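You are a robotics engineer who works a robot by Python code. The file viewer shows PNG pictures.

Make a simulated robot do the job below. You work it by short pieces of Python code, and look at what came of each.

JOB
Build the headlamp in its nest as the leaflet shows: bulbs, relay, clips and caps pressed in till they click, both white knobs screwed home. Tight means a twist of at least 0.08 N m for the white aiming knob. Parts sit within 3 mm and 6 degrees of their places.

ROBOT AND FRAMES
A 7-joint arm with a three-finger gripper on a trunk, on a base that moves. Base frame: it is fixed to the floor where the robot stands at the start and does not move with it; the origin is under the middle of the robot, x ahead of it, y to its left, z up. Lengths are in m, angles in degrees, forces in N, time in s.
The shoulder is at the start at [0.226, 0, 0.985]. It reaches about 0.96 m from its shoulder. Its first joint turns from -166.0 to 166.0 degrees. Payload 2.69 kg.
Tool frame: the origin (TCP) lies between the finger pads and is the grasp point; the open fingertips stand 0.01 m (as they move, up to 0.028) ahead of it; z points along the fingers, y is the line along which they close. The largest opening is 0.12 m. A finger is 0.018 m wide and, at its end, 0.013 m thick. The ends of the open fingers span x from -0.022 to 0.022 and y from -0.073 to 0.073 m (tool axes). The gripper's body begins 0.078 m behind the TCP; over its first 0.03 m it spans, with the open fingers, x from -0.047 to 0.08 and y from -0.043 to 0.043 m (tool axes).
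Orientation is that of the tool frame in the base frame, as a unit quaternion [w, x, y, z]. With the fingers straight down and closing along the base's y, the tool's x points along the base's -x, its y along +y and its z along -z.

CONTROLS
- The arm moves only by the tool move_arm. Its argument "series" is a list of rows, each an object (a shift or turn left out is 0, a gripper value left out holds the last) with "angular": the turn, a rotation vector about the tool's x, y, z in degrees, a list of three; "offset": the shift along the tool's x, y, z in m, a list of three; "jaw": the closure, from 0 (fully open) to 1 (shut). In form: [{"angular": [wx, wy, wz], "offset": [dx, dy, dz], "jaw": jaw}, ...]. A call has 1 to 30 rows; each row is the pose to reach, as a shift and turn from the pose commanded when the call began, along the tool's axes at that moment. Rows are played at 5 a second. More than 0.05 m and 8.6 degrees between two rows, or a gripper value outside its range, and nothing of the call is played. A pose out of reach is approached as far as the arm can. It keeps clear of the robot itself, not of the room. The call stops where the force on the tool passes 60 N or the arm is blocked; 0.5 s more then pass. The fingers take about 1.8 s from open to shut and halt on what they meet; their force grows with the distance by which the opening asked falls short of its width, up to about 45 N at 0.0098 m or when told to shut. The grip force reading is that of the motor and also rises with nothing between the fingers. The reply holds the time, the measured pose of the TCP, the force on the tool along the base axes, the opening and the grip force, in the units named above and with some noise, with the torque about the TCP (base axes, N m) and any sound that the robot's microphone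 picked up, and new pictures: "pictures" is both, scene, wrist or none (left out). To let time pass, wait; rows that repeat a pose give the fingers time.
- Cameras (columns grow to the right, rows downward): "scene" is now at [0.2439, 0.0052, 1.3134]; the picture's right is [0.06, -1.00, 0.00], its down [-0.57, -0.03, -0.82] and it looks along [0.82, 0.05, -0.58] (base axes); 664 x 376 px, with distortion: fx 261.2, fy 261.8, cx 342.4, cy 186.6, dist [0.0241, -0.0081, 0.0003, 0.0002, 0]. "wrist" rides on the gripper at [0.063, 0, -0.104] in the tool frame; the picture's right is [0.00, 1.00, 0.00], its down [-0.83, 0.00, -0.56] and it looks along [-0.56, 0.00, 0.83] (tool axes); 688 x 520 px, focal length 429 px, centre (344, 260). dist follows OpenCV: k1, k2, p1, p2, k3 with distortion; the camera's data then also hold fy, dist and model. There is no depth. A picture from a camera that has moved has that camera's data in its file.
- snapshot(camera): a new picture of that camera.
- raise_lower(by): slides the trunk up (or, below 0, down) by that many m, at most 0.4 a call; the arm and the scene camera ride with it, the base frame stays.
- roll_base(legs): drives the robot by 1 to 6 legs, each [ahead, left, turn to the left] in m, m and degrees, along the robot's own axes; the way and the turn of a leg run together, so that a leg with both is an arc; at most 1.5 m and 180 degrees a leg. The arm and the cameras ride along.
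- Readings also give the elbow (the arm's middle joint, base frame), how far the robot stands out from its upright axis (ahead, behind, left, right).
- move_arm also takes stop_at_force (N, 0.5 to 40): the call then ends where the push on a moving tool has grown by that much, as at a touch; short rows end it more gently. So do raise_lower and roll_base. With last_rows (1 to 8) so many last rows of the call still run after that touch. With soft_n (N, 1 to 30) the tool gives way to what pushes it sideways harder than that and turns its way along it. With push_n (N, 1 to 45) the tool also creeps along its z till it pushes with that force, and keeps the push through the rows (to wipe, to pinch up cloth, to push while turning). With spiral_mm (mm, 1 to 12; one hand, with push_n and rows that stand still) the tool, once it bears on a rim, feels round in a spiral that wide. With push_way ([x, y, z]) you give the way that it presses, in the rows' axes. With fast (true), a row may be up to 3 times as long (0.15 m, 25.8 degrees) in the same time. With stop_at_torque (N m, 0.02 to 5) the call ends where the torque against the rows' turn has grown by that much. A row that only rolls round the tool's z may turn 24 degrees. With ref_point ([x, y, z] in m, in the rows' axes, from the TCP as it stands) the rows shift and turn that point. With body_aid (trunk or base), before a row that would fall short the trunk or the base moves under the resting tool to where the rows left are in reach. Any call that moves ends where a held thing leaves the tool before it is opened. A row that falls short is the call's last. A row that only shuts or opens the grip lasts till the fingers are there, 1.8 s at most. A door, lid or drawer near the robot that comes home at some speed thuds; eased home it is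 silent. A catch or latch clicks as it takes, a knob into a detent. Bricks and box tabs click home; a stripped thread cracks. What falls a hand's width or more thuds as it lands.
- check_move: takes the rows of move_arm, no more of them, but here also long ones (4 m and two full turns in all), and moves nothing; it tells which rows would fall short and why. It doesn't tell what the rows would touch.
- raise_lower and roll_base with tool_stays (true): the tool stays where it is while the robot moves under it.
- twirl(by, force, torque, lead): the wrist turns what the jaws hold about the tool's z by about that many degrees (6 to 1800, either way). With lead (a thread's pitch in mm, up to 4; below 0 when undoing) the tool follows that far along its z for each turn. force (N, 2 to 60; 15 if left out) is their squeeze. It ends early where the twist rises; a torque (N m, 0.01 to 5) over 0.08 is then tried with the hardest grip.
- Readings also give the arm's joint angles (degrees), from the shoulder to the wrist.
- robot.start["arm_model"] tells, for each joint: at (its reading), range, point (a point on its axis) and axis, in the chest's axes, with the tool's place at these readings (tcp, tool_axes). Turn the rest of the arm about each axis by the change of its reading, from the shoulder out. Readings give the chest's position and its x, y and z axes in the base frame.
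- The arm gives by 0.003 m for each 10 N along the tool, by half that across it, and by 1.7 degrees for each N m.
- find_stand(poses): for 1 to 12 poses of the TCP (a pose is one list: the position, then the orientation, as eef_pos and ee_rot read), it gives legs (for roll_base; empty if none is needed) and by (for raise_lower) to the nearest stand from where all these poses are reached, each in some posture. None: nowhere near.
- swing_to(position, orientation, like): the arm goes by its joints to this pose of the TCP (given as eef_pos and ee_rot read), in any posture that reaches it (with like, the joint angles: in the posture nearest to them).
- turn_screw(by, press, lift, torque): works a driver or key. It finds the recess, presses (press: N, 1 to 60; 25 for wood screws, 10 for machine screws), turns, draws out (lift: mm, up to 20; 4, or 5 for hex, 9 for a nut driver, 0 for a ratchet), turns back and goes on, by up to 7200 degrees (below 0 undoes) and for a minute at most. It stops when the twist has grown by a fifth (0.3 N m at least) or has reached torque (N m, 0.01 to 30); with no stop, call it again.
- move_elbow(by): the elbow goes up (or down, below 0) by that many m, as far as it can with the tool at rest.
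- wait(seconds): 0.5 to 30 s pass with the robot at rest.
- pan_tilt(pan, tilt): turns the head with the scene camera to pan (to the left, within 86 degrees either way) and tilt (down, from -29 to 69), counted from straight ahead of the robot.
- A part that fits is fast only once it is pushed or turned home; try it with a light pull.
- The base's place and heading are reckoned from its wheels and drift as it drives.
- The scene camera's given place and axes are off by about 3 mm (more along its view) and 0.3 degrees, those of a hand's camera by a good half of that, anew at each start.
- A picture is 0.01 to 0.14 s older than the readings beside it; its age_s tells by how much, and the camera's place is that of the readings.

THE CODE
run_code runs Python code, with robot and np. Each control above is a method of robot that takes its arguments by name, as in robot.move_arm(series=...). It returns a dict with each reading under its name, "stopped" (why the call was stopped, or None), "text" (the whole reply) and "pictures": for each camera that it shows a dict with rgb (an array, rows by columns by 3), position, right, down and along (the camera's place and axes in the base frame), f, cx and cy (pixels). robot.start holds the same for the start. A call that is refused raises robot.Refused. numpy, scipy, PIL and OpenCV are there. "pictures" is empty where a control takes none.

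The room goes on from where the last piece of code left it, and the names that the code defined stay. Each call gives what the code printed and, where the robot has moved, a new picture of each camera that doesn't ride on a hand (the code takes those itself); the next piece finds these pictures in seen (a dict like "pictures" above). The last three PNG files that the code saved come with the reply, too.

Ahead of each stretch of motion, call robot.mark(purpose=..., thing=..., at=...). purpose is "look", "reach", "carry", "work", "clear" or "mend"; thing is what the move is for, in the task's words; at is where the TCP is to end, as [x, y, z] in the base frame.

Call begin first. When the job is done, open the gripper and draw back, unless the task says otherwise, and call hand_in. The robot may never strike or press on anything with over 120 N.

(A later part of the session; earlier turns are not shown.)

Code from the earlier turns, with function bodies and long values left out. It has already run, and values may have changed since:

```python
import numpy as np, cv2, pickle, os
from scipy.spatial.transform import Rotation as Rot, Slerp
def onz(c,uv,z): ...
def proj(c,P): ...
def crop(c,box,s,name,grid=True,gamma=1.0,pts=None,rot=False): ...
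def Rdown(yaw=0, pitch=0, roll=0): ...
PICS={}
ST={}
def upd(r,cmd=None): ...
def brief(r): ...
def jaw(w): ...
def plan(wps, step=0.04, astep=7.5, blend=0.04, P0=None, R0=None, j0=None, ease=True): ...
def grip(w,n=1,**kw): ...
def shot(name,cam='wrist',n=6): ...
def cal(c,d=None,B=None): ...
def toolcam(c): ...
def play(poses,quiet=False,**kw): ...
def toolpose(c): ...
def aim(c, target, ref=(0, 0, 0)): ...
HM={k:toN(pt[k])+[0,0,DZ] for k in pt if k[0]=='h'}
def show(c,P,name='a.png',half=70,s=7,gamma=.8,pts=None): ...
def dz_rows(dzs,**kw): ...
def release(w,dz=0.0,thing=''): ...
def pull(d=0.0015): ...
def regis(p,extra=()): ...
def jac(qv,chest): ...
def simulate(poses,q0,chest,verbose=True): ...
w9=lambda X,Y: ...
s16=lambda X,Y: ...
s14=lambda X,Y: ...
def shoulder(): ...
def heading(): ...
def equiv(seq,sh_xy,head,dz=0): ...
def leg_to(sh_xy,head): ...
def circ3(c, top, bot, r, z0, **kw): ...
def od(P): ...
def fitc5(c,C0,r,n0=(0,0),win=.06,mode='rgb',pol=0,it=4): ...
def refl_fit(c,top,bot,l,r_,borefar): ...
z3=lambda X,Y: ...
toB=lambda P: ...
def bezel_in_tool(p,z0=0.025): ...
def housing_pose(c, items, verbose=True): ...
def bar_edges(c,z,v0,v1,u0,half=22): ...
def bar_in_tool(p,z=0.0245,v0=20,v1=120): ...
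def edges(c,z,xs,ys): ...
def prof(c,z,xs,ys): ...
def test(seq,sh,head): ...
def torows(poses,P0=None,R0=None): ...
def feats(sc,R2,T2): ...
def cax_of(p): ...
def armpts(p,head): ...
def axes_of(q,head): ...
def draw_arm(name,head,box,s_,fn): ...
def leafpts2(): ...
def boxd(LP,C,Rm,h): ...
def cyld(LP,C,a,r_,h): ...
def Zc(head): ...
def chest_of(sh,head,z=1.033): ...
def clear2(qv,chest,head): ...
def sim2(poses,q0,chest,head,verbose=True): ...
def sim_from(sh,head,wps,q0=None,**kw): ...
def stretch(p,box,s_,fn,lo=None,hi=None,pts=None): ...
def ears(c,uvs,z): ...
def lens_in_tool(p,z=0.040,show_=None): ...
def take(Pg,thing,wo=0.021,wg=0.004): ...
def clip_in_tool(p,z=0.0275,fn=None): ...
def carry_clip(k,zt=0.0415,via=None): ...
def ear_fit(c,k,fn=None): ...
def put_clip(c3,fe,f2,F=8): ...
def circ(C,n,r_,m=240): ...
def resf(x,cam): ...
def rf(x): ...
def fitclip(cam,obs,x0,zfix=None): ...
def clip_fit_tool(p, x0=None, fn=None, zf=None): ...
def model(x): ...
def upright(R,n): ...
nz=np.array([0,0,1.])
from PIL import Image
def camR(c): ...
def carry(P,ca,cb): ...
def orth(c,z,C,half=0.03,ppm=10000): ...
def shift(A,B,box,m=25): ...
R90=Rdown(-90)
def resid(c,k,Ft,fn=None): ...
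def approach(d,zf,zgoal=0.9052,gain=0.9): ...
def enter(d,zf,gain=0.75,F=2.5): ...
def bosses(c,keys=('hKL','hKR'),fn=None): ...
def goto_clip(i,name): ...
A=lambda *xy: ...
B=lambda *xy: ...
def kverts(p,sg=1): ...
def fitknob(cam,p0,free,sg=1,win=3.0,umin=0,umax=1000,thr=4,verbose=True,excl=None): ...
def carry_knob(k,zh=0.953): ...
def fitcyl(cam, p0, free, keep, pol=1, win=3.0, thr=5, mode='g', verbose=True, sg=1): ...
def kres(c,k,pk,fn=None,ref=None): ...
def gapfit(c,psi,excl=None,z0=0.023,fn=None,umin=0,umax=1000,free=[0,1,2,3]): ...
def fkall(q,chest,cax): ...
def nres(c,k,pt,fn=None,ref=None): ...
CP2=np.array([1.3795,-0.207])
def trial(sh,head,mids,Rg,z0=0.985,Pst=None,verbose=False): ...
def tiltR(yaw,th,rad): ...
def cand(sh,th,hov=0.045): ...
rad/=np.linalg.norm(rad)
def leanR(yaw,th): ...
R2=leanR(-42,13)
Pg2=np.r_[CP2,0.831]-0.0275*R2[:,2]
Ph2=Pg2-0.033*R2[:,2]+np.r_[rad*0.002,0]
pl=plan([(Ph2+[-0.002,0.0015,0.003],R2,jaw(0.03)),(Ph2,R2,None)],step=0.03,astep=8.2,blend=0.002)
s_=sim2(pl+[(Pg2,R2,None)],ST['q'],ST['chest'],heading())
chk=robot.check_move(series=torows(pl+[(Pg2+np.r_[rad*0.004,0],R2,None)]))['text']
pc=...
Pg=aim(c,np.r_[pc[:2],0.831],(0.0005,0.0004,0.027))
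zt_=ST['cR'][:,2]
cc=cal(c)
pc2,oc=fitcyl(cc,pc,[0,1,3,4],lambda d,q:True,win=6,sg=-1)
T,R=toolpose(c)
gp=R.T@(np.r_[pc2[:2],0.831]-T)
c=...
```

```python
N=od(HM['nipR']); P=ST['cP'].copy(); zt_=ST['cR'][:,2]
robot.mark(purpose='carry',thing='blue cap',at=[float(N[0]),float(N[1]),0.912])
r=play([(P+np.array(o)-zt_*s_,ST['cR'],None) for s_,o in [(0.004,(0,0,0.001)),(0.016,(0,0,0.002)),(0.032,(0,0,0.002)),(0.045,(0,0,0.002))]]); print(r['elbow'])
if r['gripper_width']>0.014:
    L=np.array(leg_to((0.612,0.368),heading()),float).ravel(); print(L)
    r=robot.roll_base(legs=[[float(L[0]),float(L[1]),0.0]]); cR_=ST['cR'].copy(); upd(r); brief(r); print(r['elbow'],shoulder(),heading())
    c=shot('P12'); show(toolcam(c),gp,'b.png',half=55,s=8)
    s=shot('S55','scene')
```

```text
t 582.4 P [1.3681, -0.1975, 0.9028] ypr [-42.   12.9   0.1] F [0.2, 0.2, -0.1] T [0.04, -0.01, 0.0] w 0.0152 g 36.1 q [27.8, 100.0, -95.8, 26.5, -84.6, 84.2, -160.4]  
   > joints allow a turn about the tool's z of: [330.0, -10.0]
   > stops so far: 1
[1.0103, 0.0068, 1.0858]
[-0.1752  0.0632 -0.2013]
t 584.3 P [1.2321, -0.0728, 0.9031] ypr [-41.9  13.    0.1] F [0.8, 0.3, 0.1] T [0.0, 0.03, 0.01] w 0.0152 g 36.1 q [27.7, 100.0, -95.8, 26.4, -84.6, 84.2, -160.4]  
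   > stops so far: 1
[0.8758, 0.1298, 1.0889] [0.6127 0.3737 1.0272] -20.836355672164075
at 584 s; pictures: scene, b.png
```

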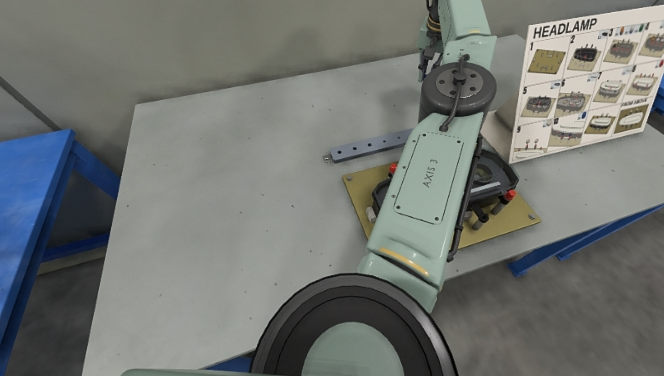

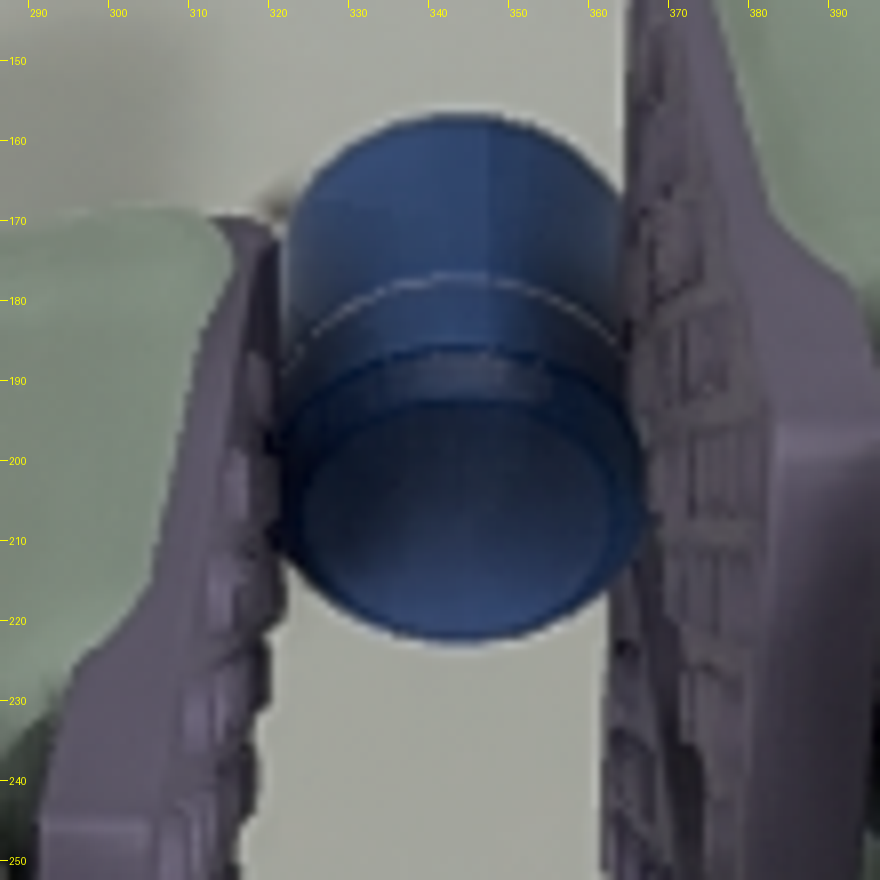

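```python
def sshift(a,b,P,half=0.03,z=None,ppm=2000,m=30):
    z=P[2]; A=orth(a,z,P,half+m/ppm,ppm); B=orth(b,z,P,half+m/ppm,ppm); n=A.shape[0]
    k,sc=shift(A,B,(m+1,m+1,n-m-1,n-m-1),m); return k/ppm,sc
a=PICS['S53']; b=PICS['S55']
for uv,z in [((384,260),0.83),((528,215),0.83),((330,156),0.825),((347,176),0.83)]:
    P=onz(a,uv,z); print(P.round(3),sshift(a,b,P,0.02))
c=PICS['P12']; cc=cal(c); T,R=toolpose(c); B0=T+R@[0.0042,0.0004,0.038]
keep=lambda d,q:abs(d[0])<19 and (d[1]<-15 or d[1]>18)
p,o=fitcyl(cc,[*B0,0.0079,0.016],[0,1,2],keep,win=4,sg=-1); print('free depth',R.T@(p[:3]-T))
p,o=fitcyl(cc,[*B0,0.0079,0.016],[0,1,3,4],keep,win=4,sg=-1); print('fixed depth',R.T@(p[:3]-T))
show(cc,p[:3]+[0,0,0.008],'a.png',half=45,s=9,pts=o)
c=PICS['P10']; cc=cal(c); T,R=toolpose(c)
p_,o=fitcyl(cc,[*(T+R@[0.0042,0,0.038]),0.0079,0.016],[0,1,2],lambda d,q:d[0]<12 or d[1]>12,win=4,sg=-1); print('P10 free depth',R.T@(p_[:3]-T),p_[2])
c=PICS['P9']; cc=cal(c); T,R=toolpose(c)
p_,o=fitcyl(cc,[*pc[:3],0.0079,0.016],[0,1,2],lambda d,q:True,win=3,sg=-1); print('P9 free depth',p_[2])
```

```text
[0.75  0.245 0.83 ] (array([-0.015,  0.001]), np.float32(0.4259112))
[ 0.748 -0.088  0.83 ] (array([0.002 , 0.0025]), np.float32(0.80168927))
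[1.044 0.268 0.825] (array([0.0005, 0.003 ]), np.float32(0.8819554))
[0.966 0.249 0.83 ] (array([0.001 , 0.0025]), np.float32(0.94239295))
cyl [ 1.2351 -0.0741  0.8639  0.0079  0.016 ] rms 0.15 56
free depth [0.0034 0.0005 0.0392]
cyl [ 1.2344 -0.0735  0.8649  0.0076  0.0164] rms 0.14 57
fixed depth [0.0042 0.0005 0.038 ]
cyl [ 1.3808 -0.2061  0.8164  0.0079  0.016 ] rms 0.24 92
P10 free depth [0.0034 0.     0.0395] 0.8164238207929919
cyl [ 1.3797 -0.2074  0.8178  0.0079  0.016 ] rms 0.15 101
P9 free depth 0.8178306774306005
at 584 s; pictures: a.png
```

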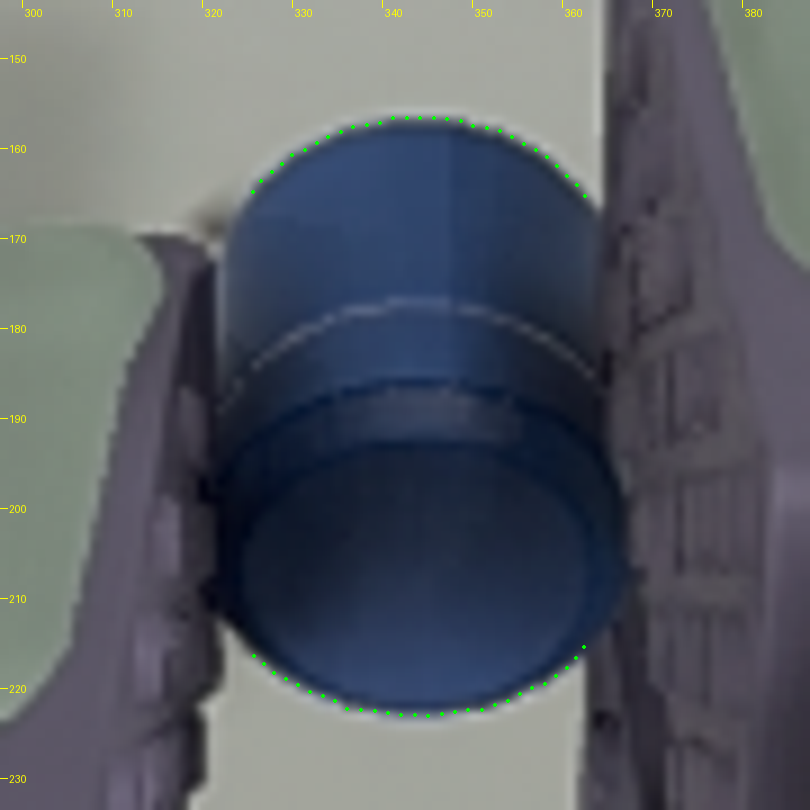

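```python
Bt=np.array([0.0037,0.0005,0.0388]); nt=np.array([-0.220,0.0027,-0.9755])
R3=upright(Rdown(-90),nt); print(R3.round(3),R3@nt)
NR2=np.array([0.7733,0.0405]); Ph=np.r_[NR2,0.897]-R3@Bt; P=ST['cP'].copy(); print(Ph)
wps=[(P+[-0.02,0.02,0.03],upright(Rdown(-45),nt),None),(np.array([1.10,0.02,0.975]),upright(Rdown(-60),nt),None),(np.array([0.87,0.045,0.978]),upright(Rdown(-85),nt),None),(Ph+[0.004,0,0.028],R3,None),(Ph,R3,None)]
pl=plan(wps,step=0.038,blend=0.03); print(len(pl))
s_=sim2(pl+[(Ph-[0,0,0.025],R3,None)],ST['q'],ST['chest'],heading())
chk=robot.check_move(series=torows(pl+[(Ph-[0,0,0.027],R3,None)]))['text']; print(chk)
if 'every row' in chk and min(x[1] for x in s_)>0.04:
    r=play(pl+[pl[-1]])
    c=shot('P13'); cc=cal(c); Image.fromarray(c['rgb']).save('b.png'); T,R=toolpose(c); print(T+R@Bt,R@nt)
    show(cc,np.r_[NR2,0.888],'a.png',half=55,s=8,gamma=.6)
```

```text
[[ 0.     1.     0.003]
 [ 0.976  0.    -0.22 ]
 [-0.22   0.003 -0.976]] [ 0. -0.  1.]
[0.7727 0.0454 0.9357]
16
end q [112. 112. -77. 135. -78.  84. -85.] elbow [0.412 0.109 1.169] min clearance 0.108 grip at row 3 of 17 end 0.22 min elbow z 1.098
every row is in reach
t 588.1 P [0.7714, 0.0467, 0.9357] ypr [-89.9  12.6   0.1] F [-0.3, 0.2, 0.2] T [0.02, 0.01, 0.02] w 0.0152 g 35.8 q [110.4, 105.2, -70.9, 134.2, -78.5, 93.6, -84.7]  
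   > joints allow a turn about the tool's z of: [60.0, -90.0]
   > stops so far: 1
Traceback (most recent call last):
  File "code234", line 10, in <module>
    c=shot('P13'); cc=cal(c); Image.fromarray(c['rgb']).save('b.png'); T,R=toolpose(c); print(T+R@Bt,R@nt)
  File "code233", line 8, in <lambda>
    keep=lambda d,q:abs(d[0])<19 and (d[1]<-15 or d[1]>18)
                    ~~~^^^^^^
TypeError: bad operand type for abs(): 'str'
at 588 s; pictures: scene
```

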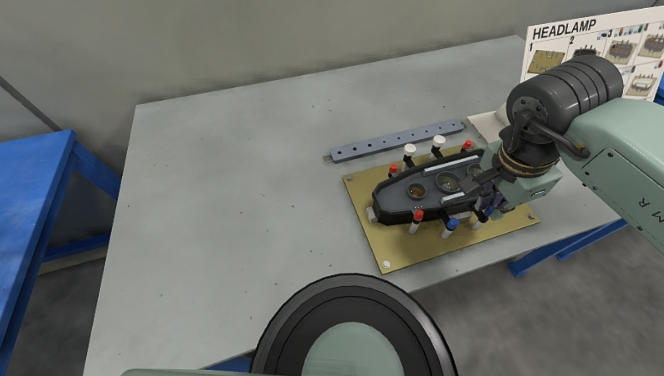

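```python
import dis
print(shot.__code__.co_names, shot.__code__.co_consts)
def keep(name,c):
    PICS[name]=c; return c
c=shot('P13'); print(type(c))
cc=cal(c); Image.fromarray(c['rgb']).save('b.png'); T,R=toolpose(c); print(T+R@Bt,R@nt)
show(cc,np.r_[NR2,0.888],'a.png',half=55,s=8,gamma=.6)
```

```text
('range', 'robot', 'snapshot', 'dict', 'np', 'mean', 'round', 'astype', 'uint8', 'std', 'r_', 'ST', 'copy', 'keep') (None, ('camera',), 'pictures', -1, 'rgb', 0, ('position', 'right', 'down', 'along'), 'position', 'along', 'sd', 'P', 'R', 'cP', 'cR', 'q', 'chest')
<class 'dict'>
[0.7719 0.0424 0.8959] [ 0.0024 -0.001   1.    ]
at 588 s; pictures: b.png, a.png
```

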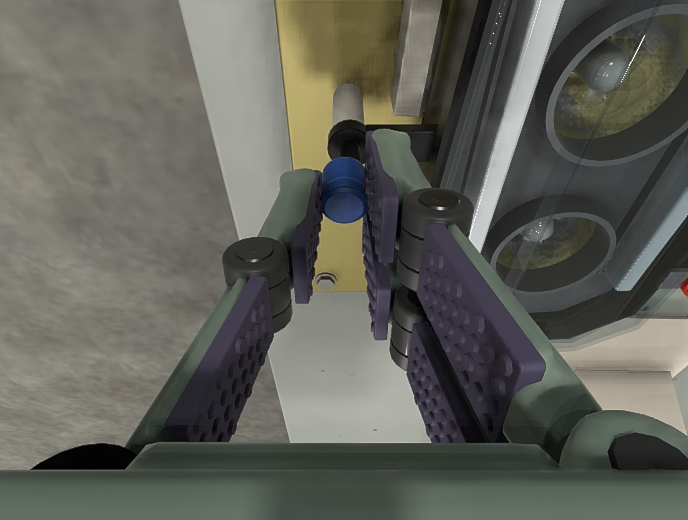

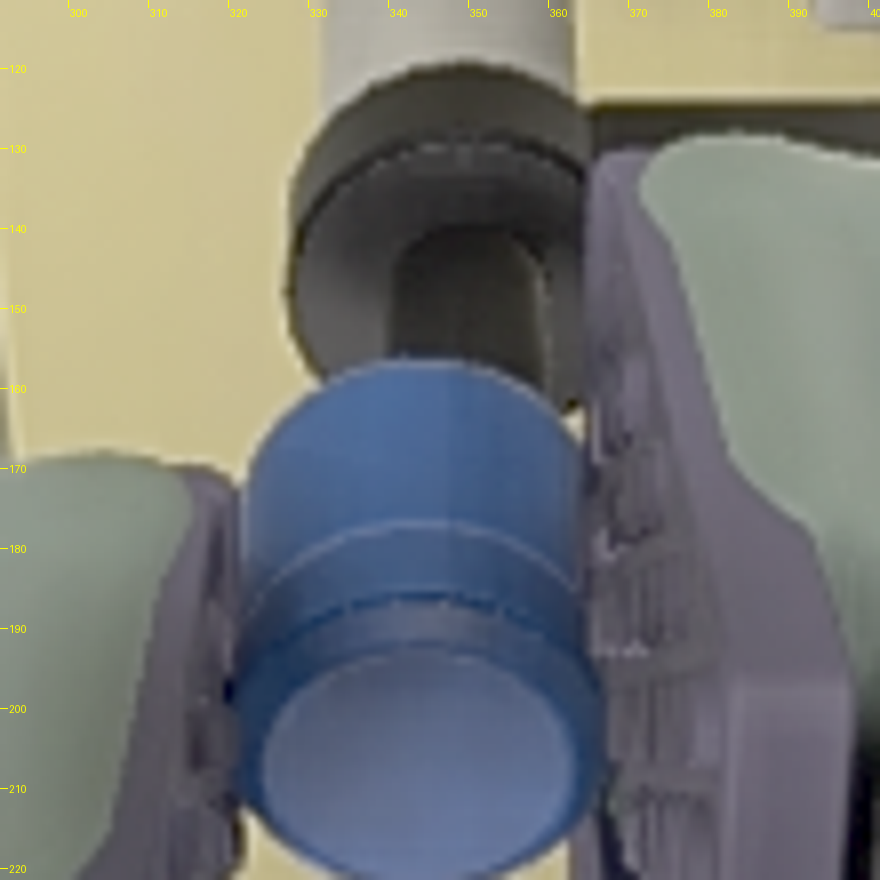

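```python
def cen(c,uv,half=14):
    x,y=int(uv[0]),int(uv[1]); a_=c['rgb'][y-half:y+half,x-half:x+half].astype(float); m=(a_[...,0]-a_[...,2])<22
    from scipy.ndimage import label,binary_fill_holes
    lb,n=label(m); mm=binary_fill_holes(lb==lb[half,half]); yy,xx=np.nonzero(mm); return np.array([xx.mean()+x-half,yy.mean()+y-half]),mm.sum()
c3=cal(PICS['P3']); u3,n3=cen(c3,(322,402),9); print(u3,n3)
def ref_gap(c,scr,guess,keepf):
    cc_=cal(c); p,o=fitcyl(cc_,[*guess,0.874,0.0088,0.0068],[0,1],keepf,win=7); return p,o,p[:2]-onz(cc_,scr,0.833)[:2]
crop(PICS['P3'],(305,388,340,416),20,'b.png'); crop(PICS['P13'],(308,266,344,296),20,'c.png')
pN,oN,_=ref_gap(PICS['P13'],(326,281),NR2+[0.0007,0],lambda d,q:d[0]<10 and q[1]<156)
pf,_=fitcyl(cal(PICS['P13']),pN,[0,1,2],lambda d,q:d[0]<10 and q[1]<156,win=2)
T,R=toolpose(PICS['P13']); cb=T+R@Bt; print('offset',((pN[:2]-cb[:2])*1000).round(2),cb)
show(cal(PICS['P13']),np.r_[NR2,0.880],'a.png',half=40,s=11,gamma=.6,pts=np.r_[oN,proj(cal(PICS['P13']),circ(pN[:3],nz,0.0088,40)),proj(cal(PICS['P13']),circ(pN[:3],nz,0.0037,20))])
```

```text
[321.4836 401.6103] 213
cyl [0.7742 0.0396 0.874  0.0088 0.0068] rms 0.16 41
cyl [0.7741 0.0393 0.8736 0.0088 0.0068] rms 0.15 41
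offset [ 2.21 -2.78] [0.7719 0.0424 0.8959]
at 588 s; pictures: b.png, c.png, a.png
```

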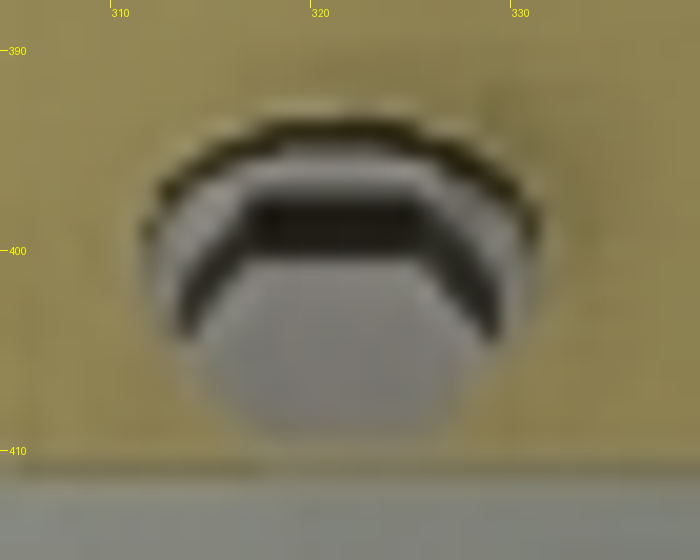

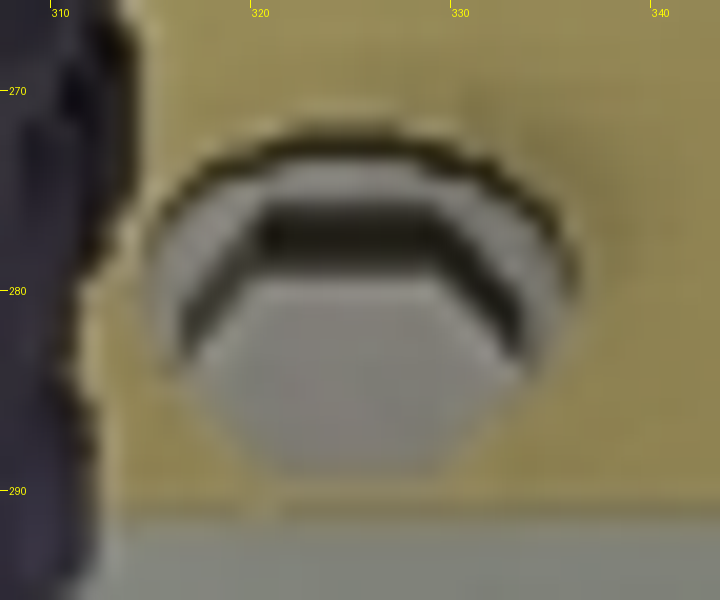

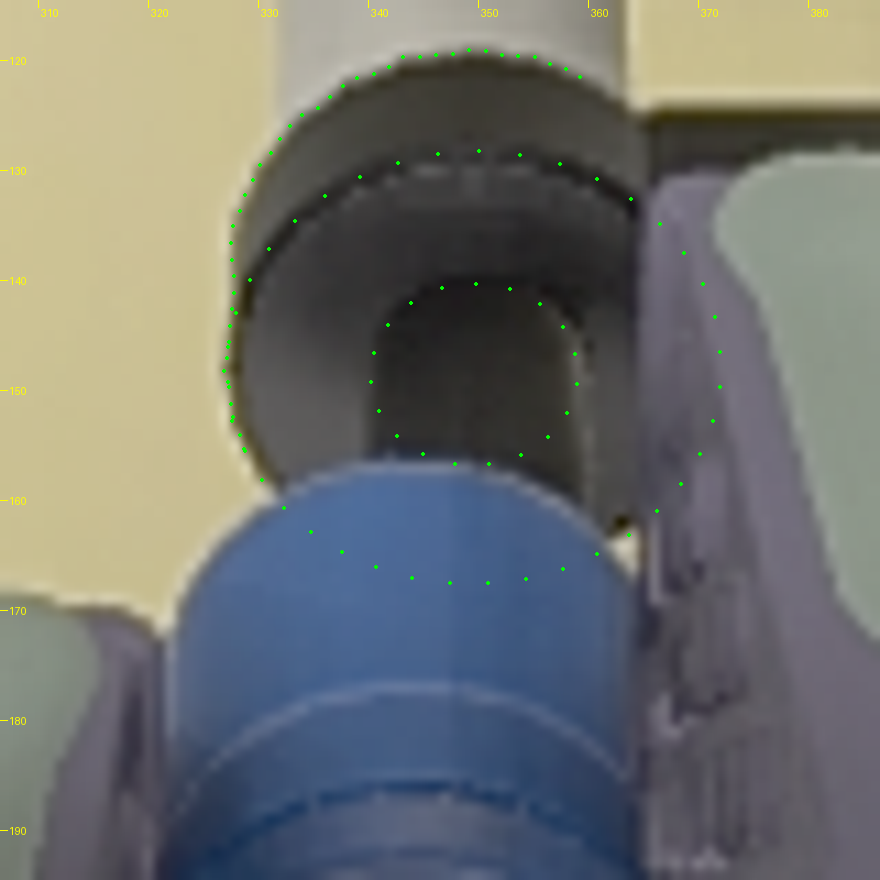

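```python
def nres2(c,fn=None):
    cc_=cal(c); T,R=toolpose(c); cb=T+R@Bt; kf=lambda d,q:d[0]<10 and d[1]<6 and q[1]<156
    p,o=fitcyl(cc_,[cb[0],cb[1],0.874,0.0088,0.0068],[0,1],kf,win=7)
    pf,_=fitcyl(cc_,p,[0,1,2],kf,win=2)
    d=p[:2]-cb[:2]; print('offset mm',(d*1000).round(2),'by size',((pf[:2]-cb[:2])*1000).round(2),'cap bottom over tip',round((cb[2]-0.8845)*1000,1),'eef-based',round(((ST['P']+R@Bt)[2]-0.8845)*1000,1))
    if fn: show(cc_,p[:3]+[0,0,0.008],fn,half=45,s=9,pts=o,gamma=.6)
    return d,cb[2]
robot.mark(purpose='work',thing='blue cap',at=[0.7738,0.0435,0.9135])
r=approach(np.array([0.0022,-0.0029]),cb[2],zgoal=0.888,gain=0.85)
c=shot('P14'); d,zb=nres2(c,'a.png')
```

```text
t 589.0 P [0.7735, 0.0417, 0.9291] ypr [-89.9  12.6   0.1] F [-0.5, -0.2, 0.1] T [-0.02, 0.0, 0.01] w 0.0152 g 36.1 q [110.0, 104.8, -72.2, 134.0, -79.7, 93.1, -84.8]  
   > joints allow a turn about the tool's z of: [70.0, -90.0]
   > stops so far: 1
cyl [0.7751 0.0395 0.874  0.0088 0.0068] rms 0.16 37
cyl [0.7751 0.0396 0.8742 0.0088 0.0068] rms 0.14 37
offset mm [0.61 0.47] by size [0.61 0.55] cap bottom over tip 5.5 eef-based 5.9
at 589 s; pictures: scene, a.png
```

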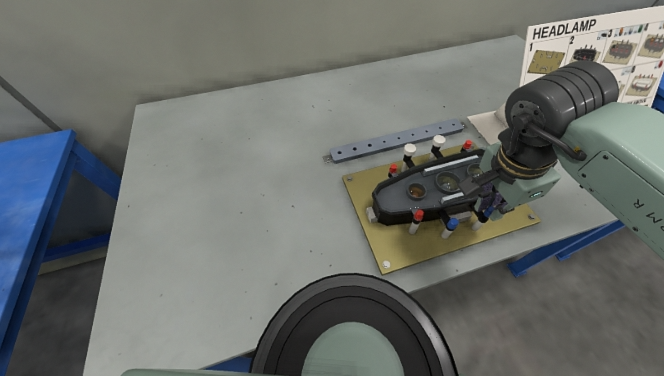

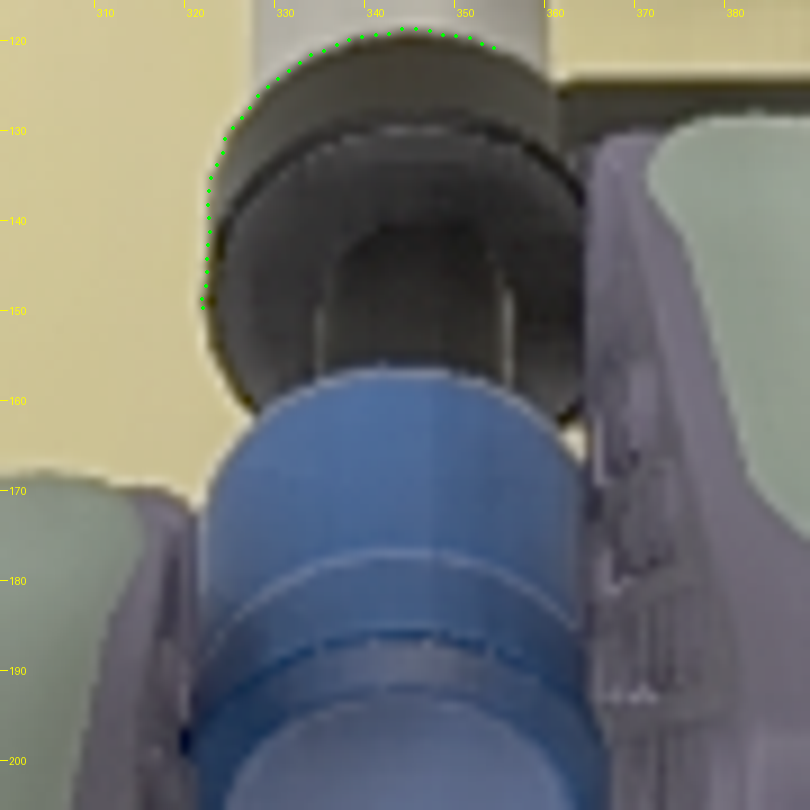

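```python
P0=ST['cP'].copy()
r=play([(P0+[0.00045,0.00035,z],ST['cR'],None) for z in [-0.0015,-0.0033,-0.0047,-0.006,-0.0073,-0.0087,-0.0105,-0.0125,-0.0145,-0.0165,-0.018]],stop_at_force=4); print((ST['cP']-P0).round(4))
c=shot('P15'); 
try: d,zb=nres2(c,'a.png')
except Exception as e: print(e); show(cal(c),np.r_[NR2,0.882],'a.png',half=45,s=9,gamma=.6)
```

```text
t 591.8 P [0.7732, 0.0442, 0.9153] ypr [-89.9  12.6   0.1] F [-0.1, 0.5, 0.6] T [0.03, -0.01, -0.01] w 0.0152 g 35.5 q [109.9, 104.1, -74.1, 135.0, -81.6, 92.1, -84.1] STOP: stopped in row 11: the force on the tool changed by as much as was asked; the commanded pose now lies on the row's line, as far along as the tool got
   > joints allow a turn about the tool's z of: [100.0, -90.0]
   > stops so far: 1
   > stopped in row 11: the force on the tool changed by as much as was asked; the commanded pose now lies on the row's line, as far along as the tool got
[ 0.0004  0.0004 -0.0125]
cyl [0.7735 0.0393 0.874  0.0088 0.0068] rms 0.13 27
cyl [0.7735 0.0382 0.8722 0.0088 0.0068] rms 0.12 26
offset mm [ 0.34 -0.38] by size [ 0.34 -1.45] cap bottom over tip -8.5 eef-based -7.9
at 592 s; pictures: scene, a.png
```

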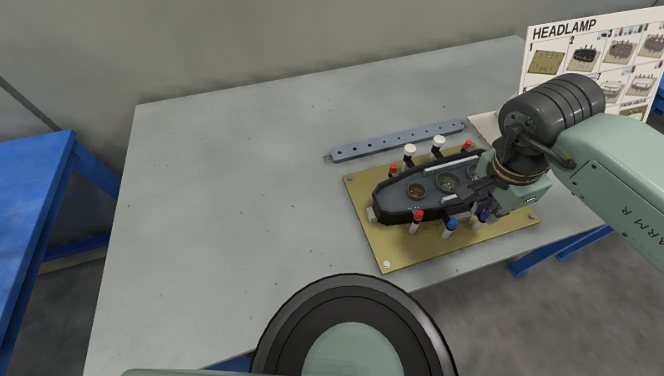

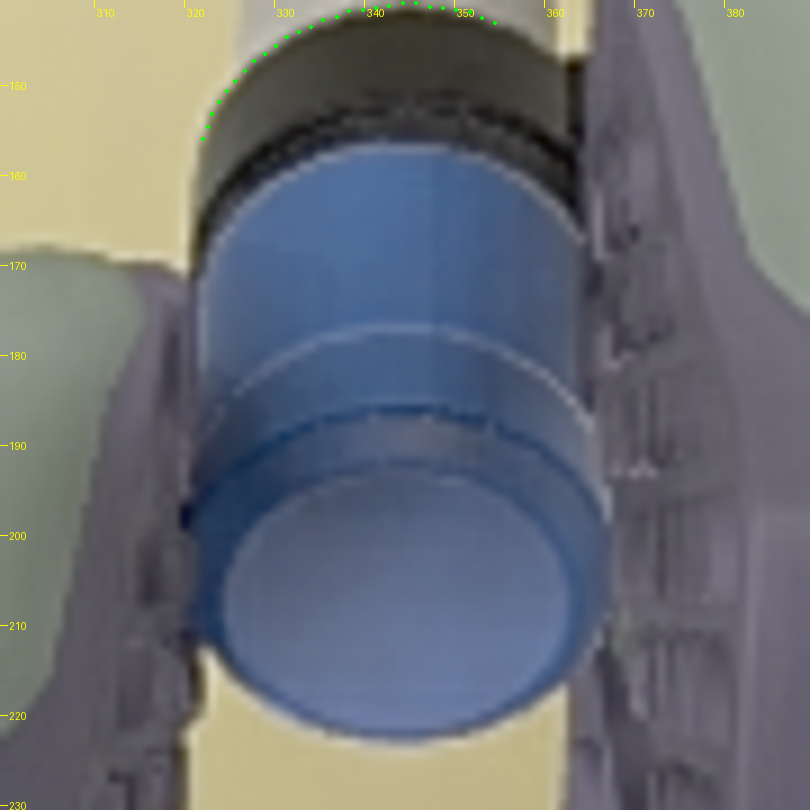

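```python
r=dz_rows([-0.0015,-0.003,-0.0045,-0.006,-0.007,-0.007,-0.007],stop_at_force=16)
c=shot('P16'); show(cal(c),np.r_[NR2,0.882],'a.png',half=45,s=9,gamma=.6); T,R=toolpose(c); print(T+R@Bt)
if 'snap' in r['text']: print(pull(0.0015))
```

```text
t 593.3 P [0.7734, 0.0449, 0.9141] ypr [-89.9  13.1   0.2] F [-0.3, 0.7, 15.8] T [-0.06, 0.08, 0.0] w 0.0152 g 36.4 q [109.8, 104.0, -74.4, 135.3, -82.1, 91.9, -83.8]  
   > mean force: [-0.1, 0.07, 15.38]
   > joints allow a turn about the tool's z of: [110.0, -90.0]
   > heard: snap
   > stops so far: 1
[0.7742 0.0384 0.8756]
t 594.4 P [0.7743, 0.0437, 0.9145] ypr [-89.9  12.7  -0. ] F [-0.5, 0.3, -3.5] T [-0.02, 0.04, 0.01] w 0.0152 g 35.7 q [109.9, 104.0, -74.3, 135.0, -81.8, 92.1, -84.1]  
   > mean force: [0.75, 0.72, -3.05]
   > joints allow a turn about the tool's z of: [100.0, -90.0]
   > stops so far: 1
-3.05
at 594 s; pictures: scene, a.png
```

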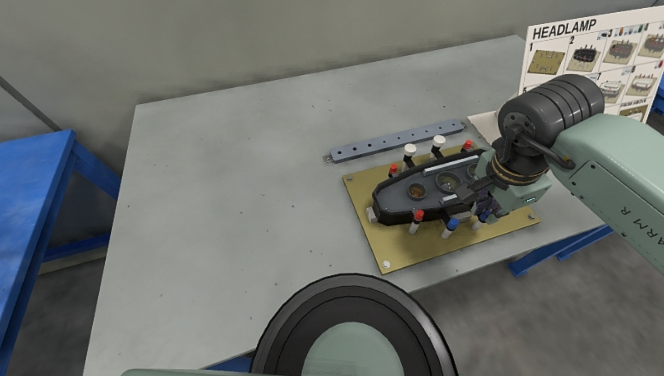

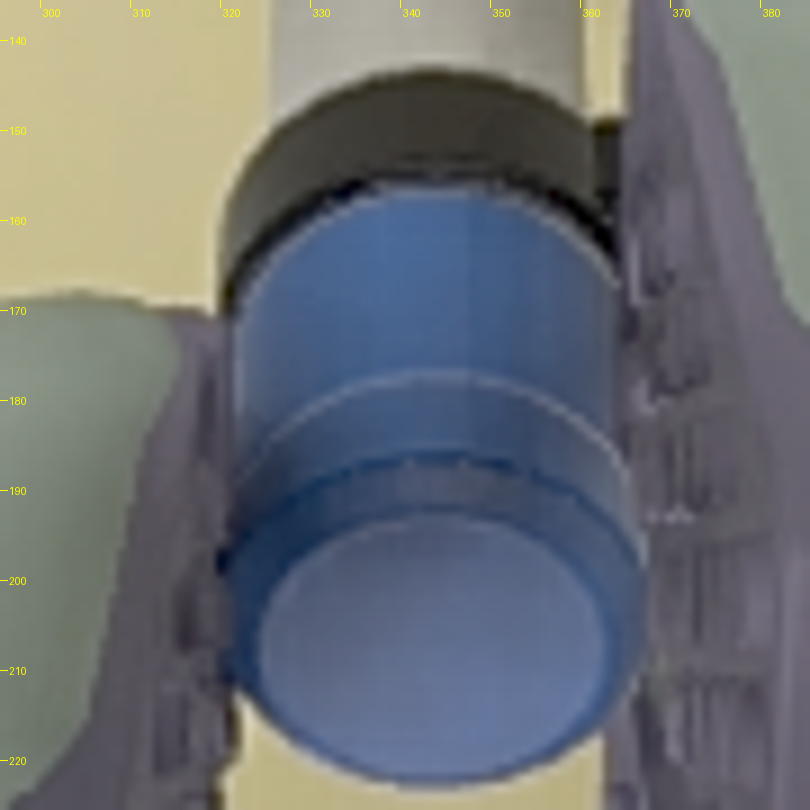

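```python
P=ST['cP'].copy(); Pe=np.array([0.80,0.135,1.06])
wps=[(P+[0,0.002,0.032],None,jaw(0.022)),(P+[0.002,0.015,0.075],leanR(-90,8),jaw(0.05)),(Pe,R90,0.0)]
pl=plan(wps,step=0.035,blend=0.02)
chk=robot.check_move(series=torows(pl))['text']; print(chk)
if 'every row' in chk:
    release(0.022,thing='blue cap')
    robot.mark(purpose='clear',thing='headlamp',at=[float(x) for x in Pe])
    pl=plan(wps,step=0.035,blend=0.02)
    r=play(pl+[pl[-1]]*3)
    c=shot('END'); Image.fromarray(c['rgb']).resize((1376,1040),Image.BICUBIC).save('a.png')
    s=shot('SEND','scene'); crop(s,(310,100,570,290),5,'b.png')
```

```text
every row is in reach
t 595.0 P [0.7731, 0.0426, 0.9159] ypr [-89.9  13.    0.2] F [0.2, -0.2, -0.2] T [0.01, -0.01, 0.02] w 0.022 g 0.0 q [109.8, 104.1, -74.2, 134.9, -81.6, 92.2, -84.1]  
   > mean force: [0.16, 0.13, -1.49]
   > joints allow a turn about the tool's z of: [100.0, -90.0]
   > stops so far: 1
t 597.1 P [0.7977, 0.1333, 1.0597] ypr [-89.8  -0.    0. ] F [-0.7, -0.2, 0.3] T [0.04, 0.0, 0.05] w 0.1194 g 0.0 q [101.8, 111.2, -53.6, 123.6, -51.0, 105.0, -76.7]  
   > mean force: [0.07, 0.74, -0.02]
   > joints allow a turn about the tool's z of: [0.0, -100.0]
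   > stops so far: 1
at 597 s; pictures: scene, a.png, b.png
```

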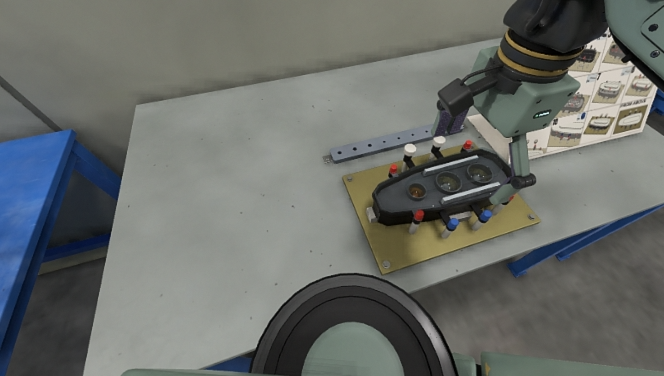

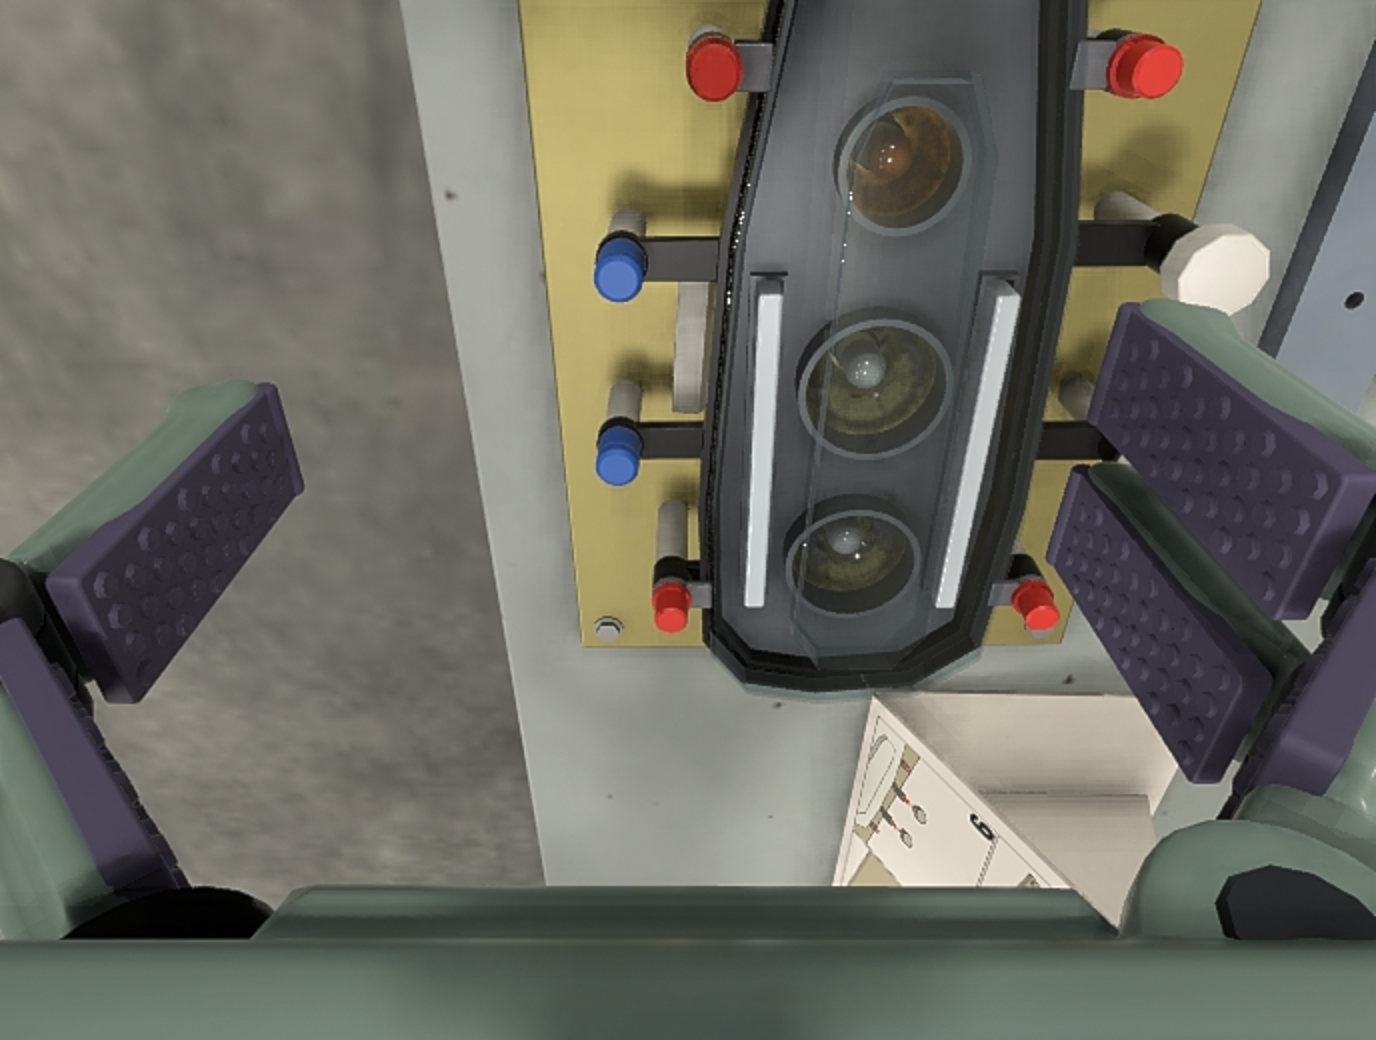

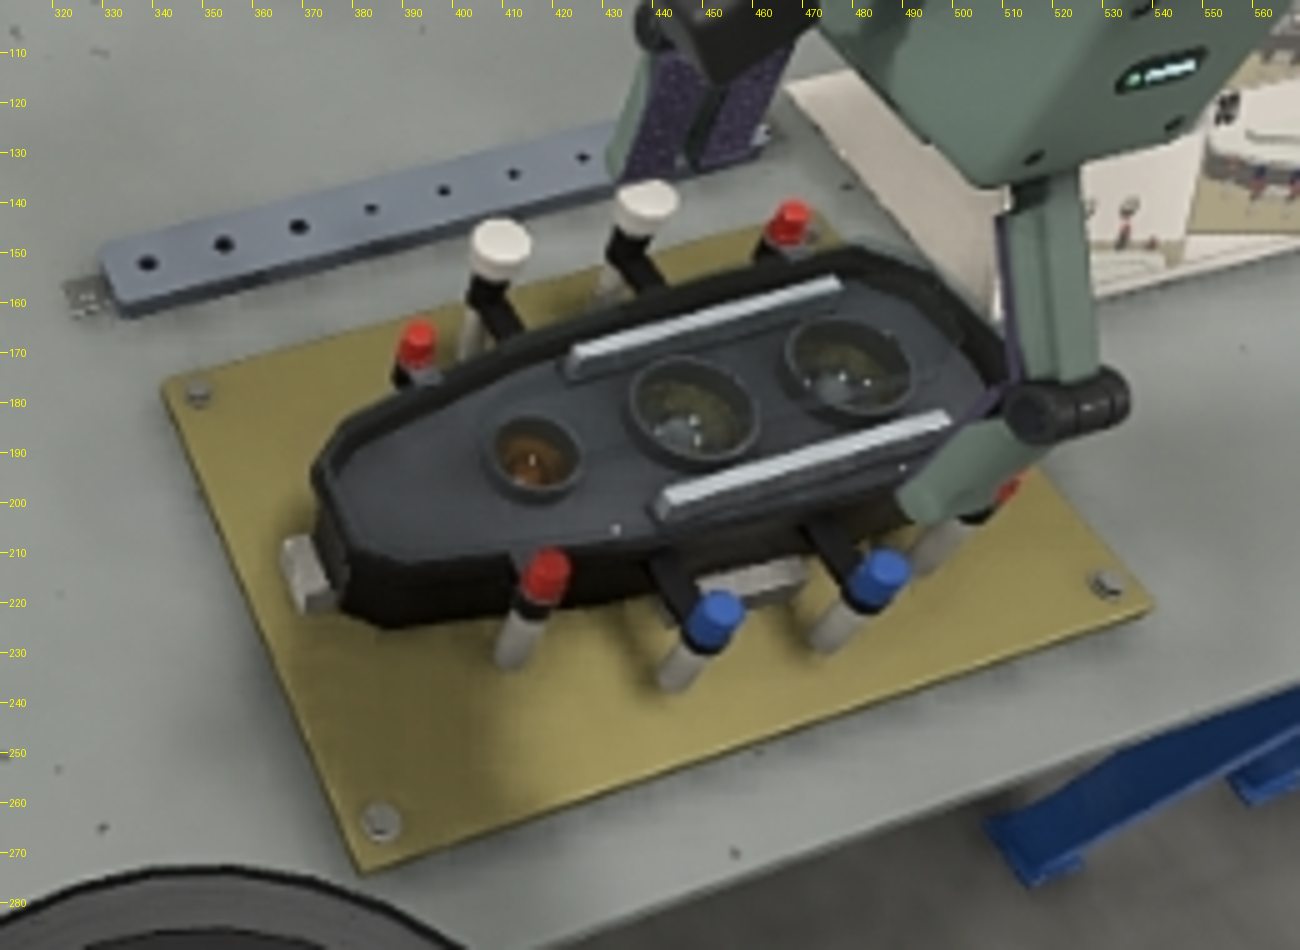

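```python
cc=cal(PICS['END']); sh_=np.array([0.0012,0.0027])
print('leaflet foot',onz(cc,(437,347),0.819).round(3),'(was 0.900,-0.151)')
for k in ['hNL','hFL','hNR','hFR']:
    E_=np.r_[od(HM[k])[:2]+sh_,0.892]
    p,o=fitcyl(cc,[E_[0],E_[1],0.9052,0.0065,0.011],[0,1],lambda d,q:d[1]>0,pol=-1,mode='red',win=5,verbose=False); print(k,((p[:2]-E_[:2])*1000).round(1))
for k in ['nipL','nipR']:
    E_=np.r_[od(HM[k])[:2]+sh_,0.874]
    p,o=fitcyl(cc,[E_[0],E_[1],0.874,0.0079,0.016],[0,1],lambda d,q:d[1]>0,pol=1,win=5,sg=-1,verbose=False); print(k,((p[:2]-E_[:2])*1000).round(1))
```

```text
leaflet foot [ 0.906 -0.15   0.819] (was 0.900,-0.151)
hNL [ 0.3 -2. ]
hFL [-0.9 -2.2]
hNR [ 1.5 -2.8]
hFR [ 2.  -1.8]
nipL [ 1.  -2.6]
nipR [ 1.3 -2.9]
at 597 s; pictures: none, as the robot has not moved
```

Request:
hand_in()

```text
Handed in.
```

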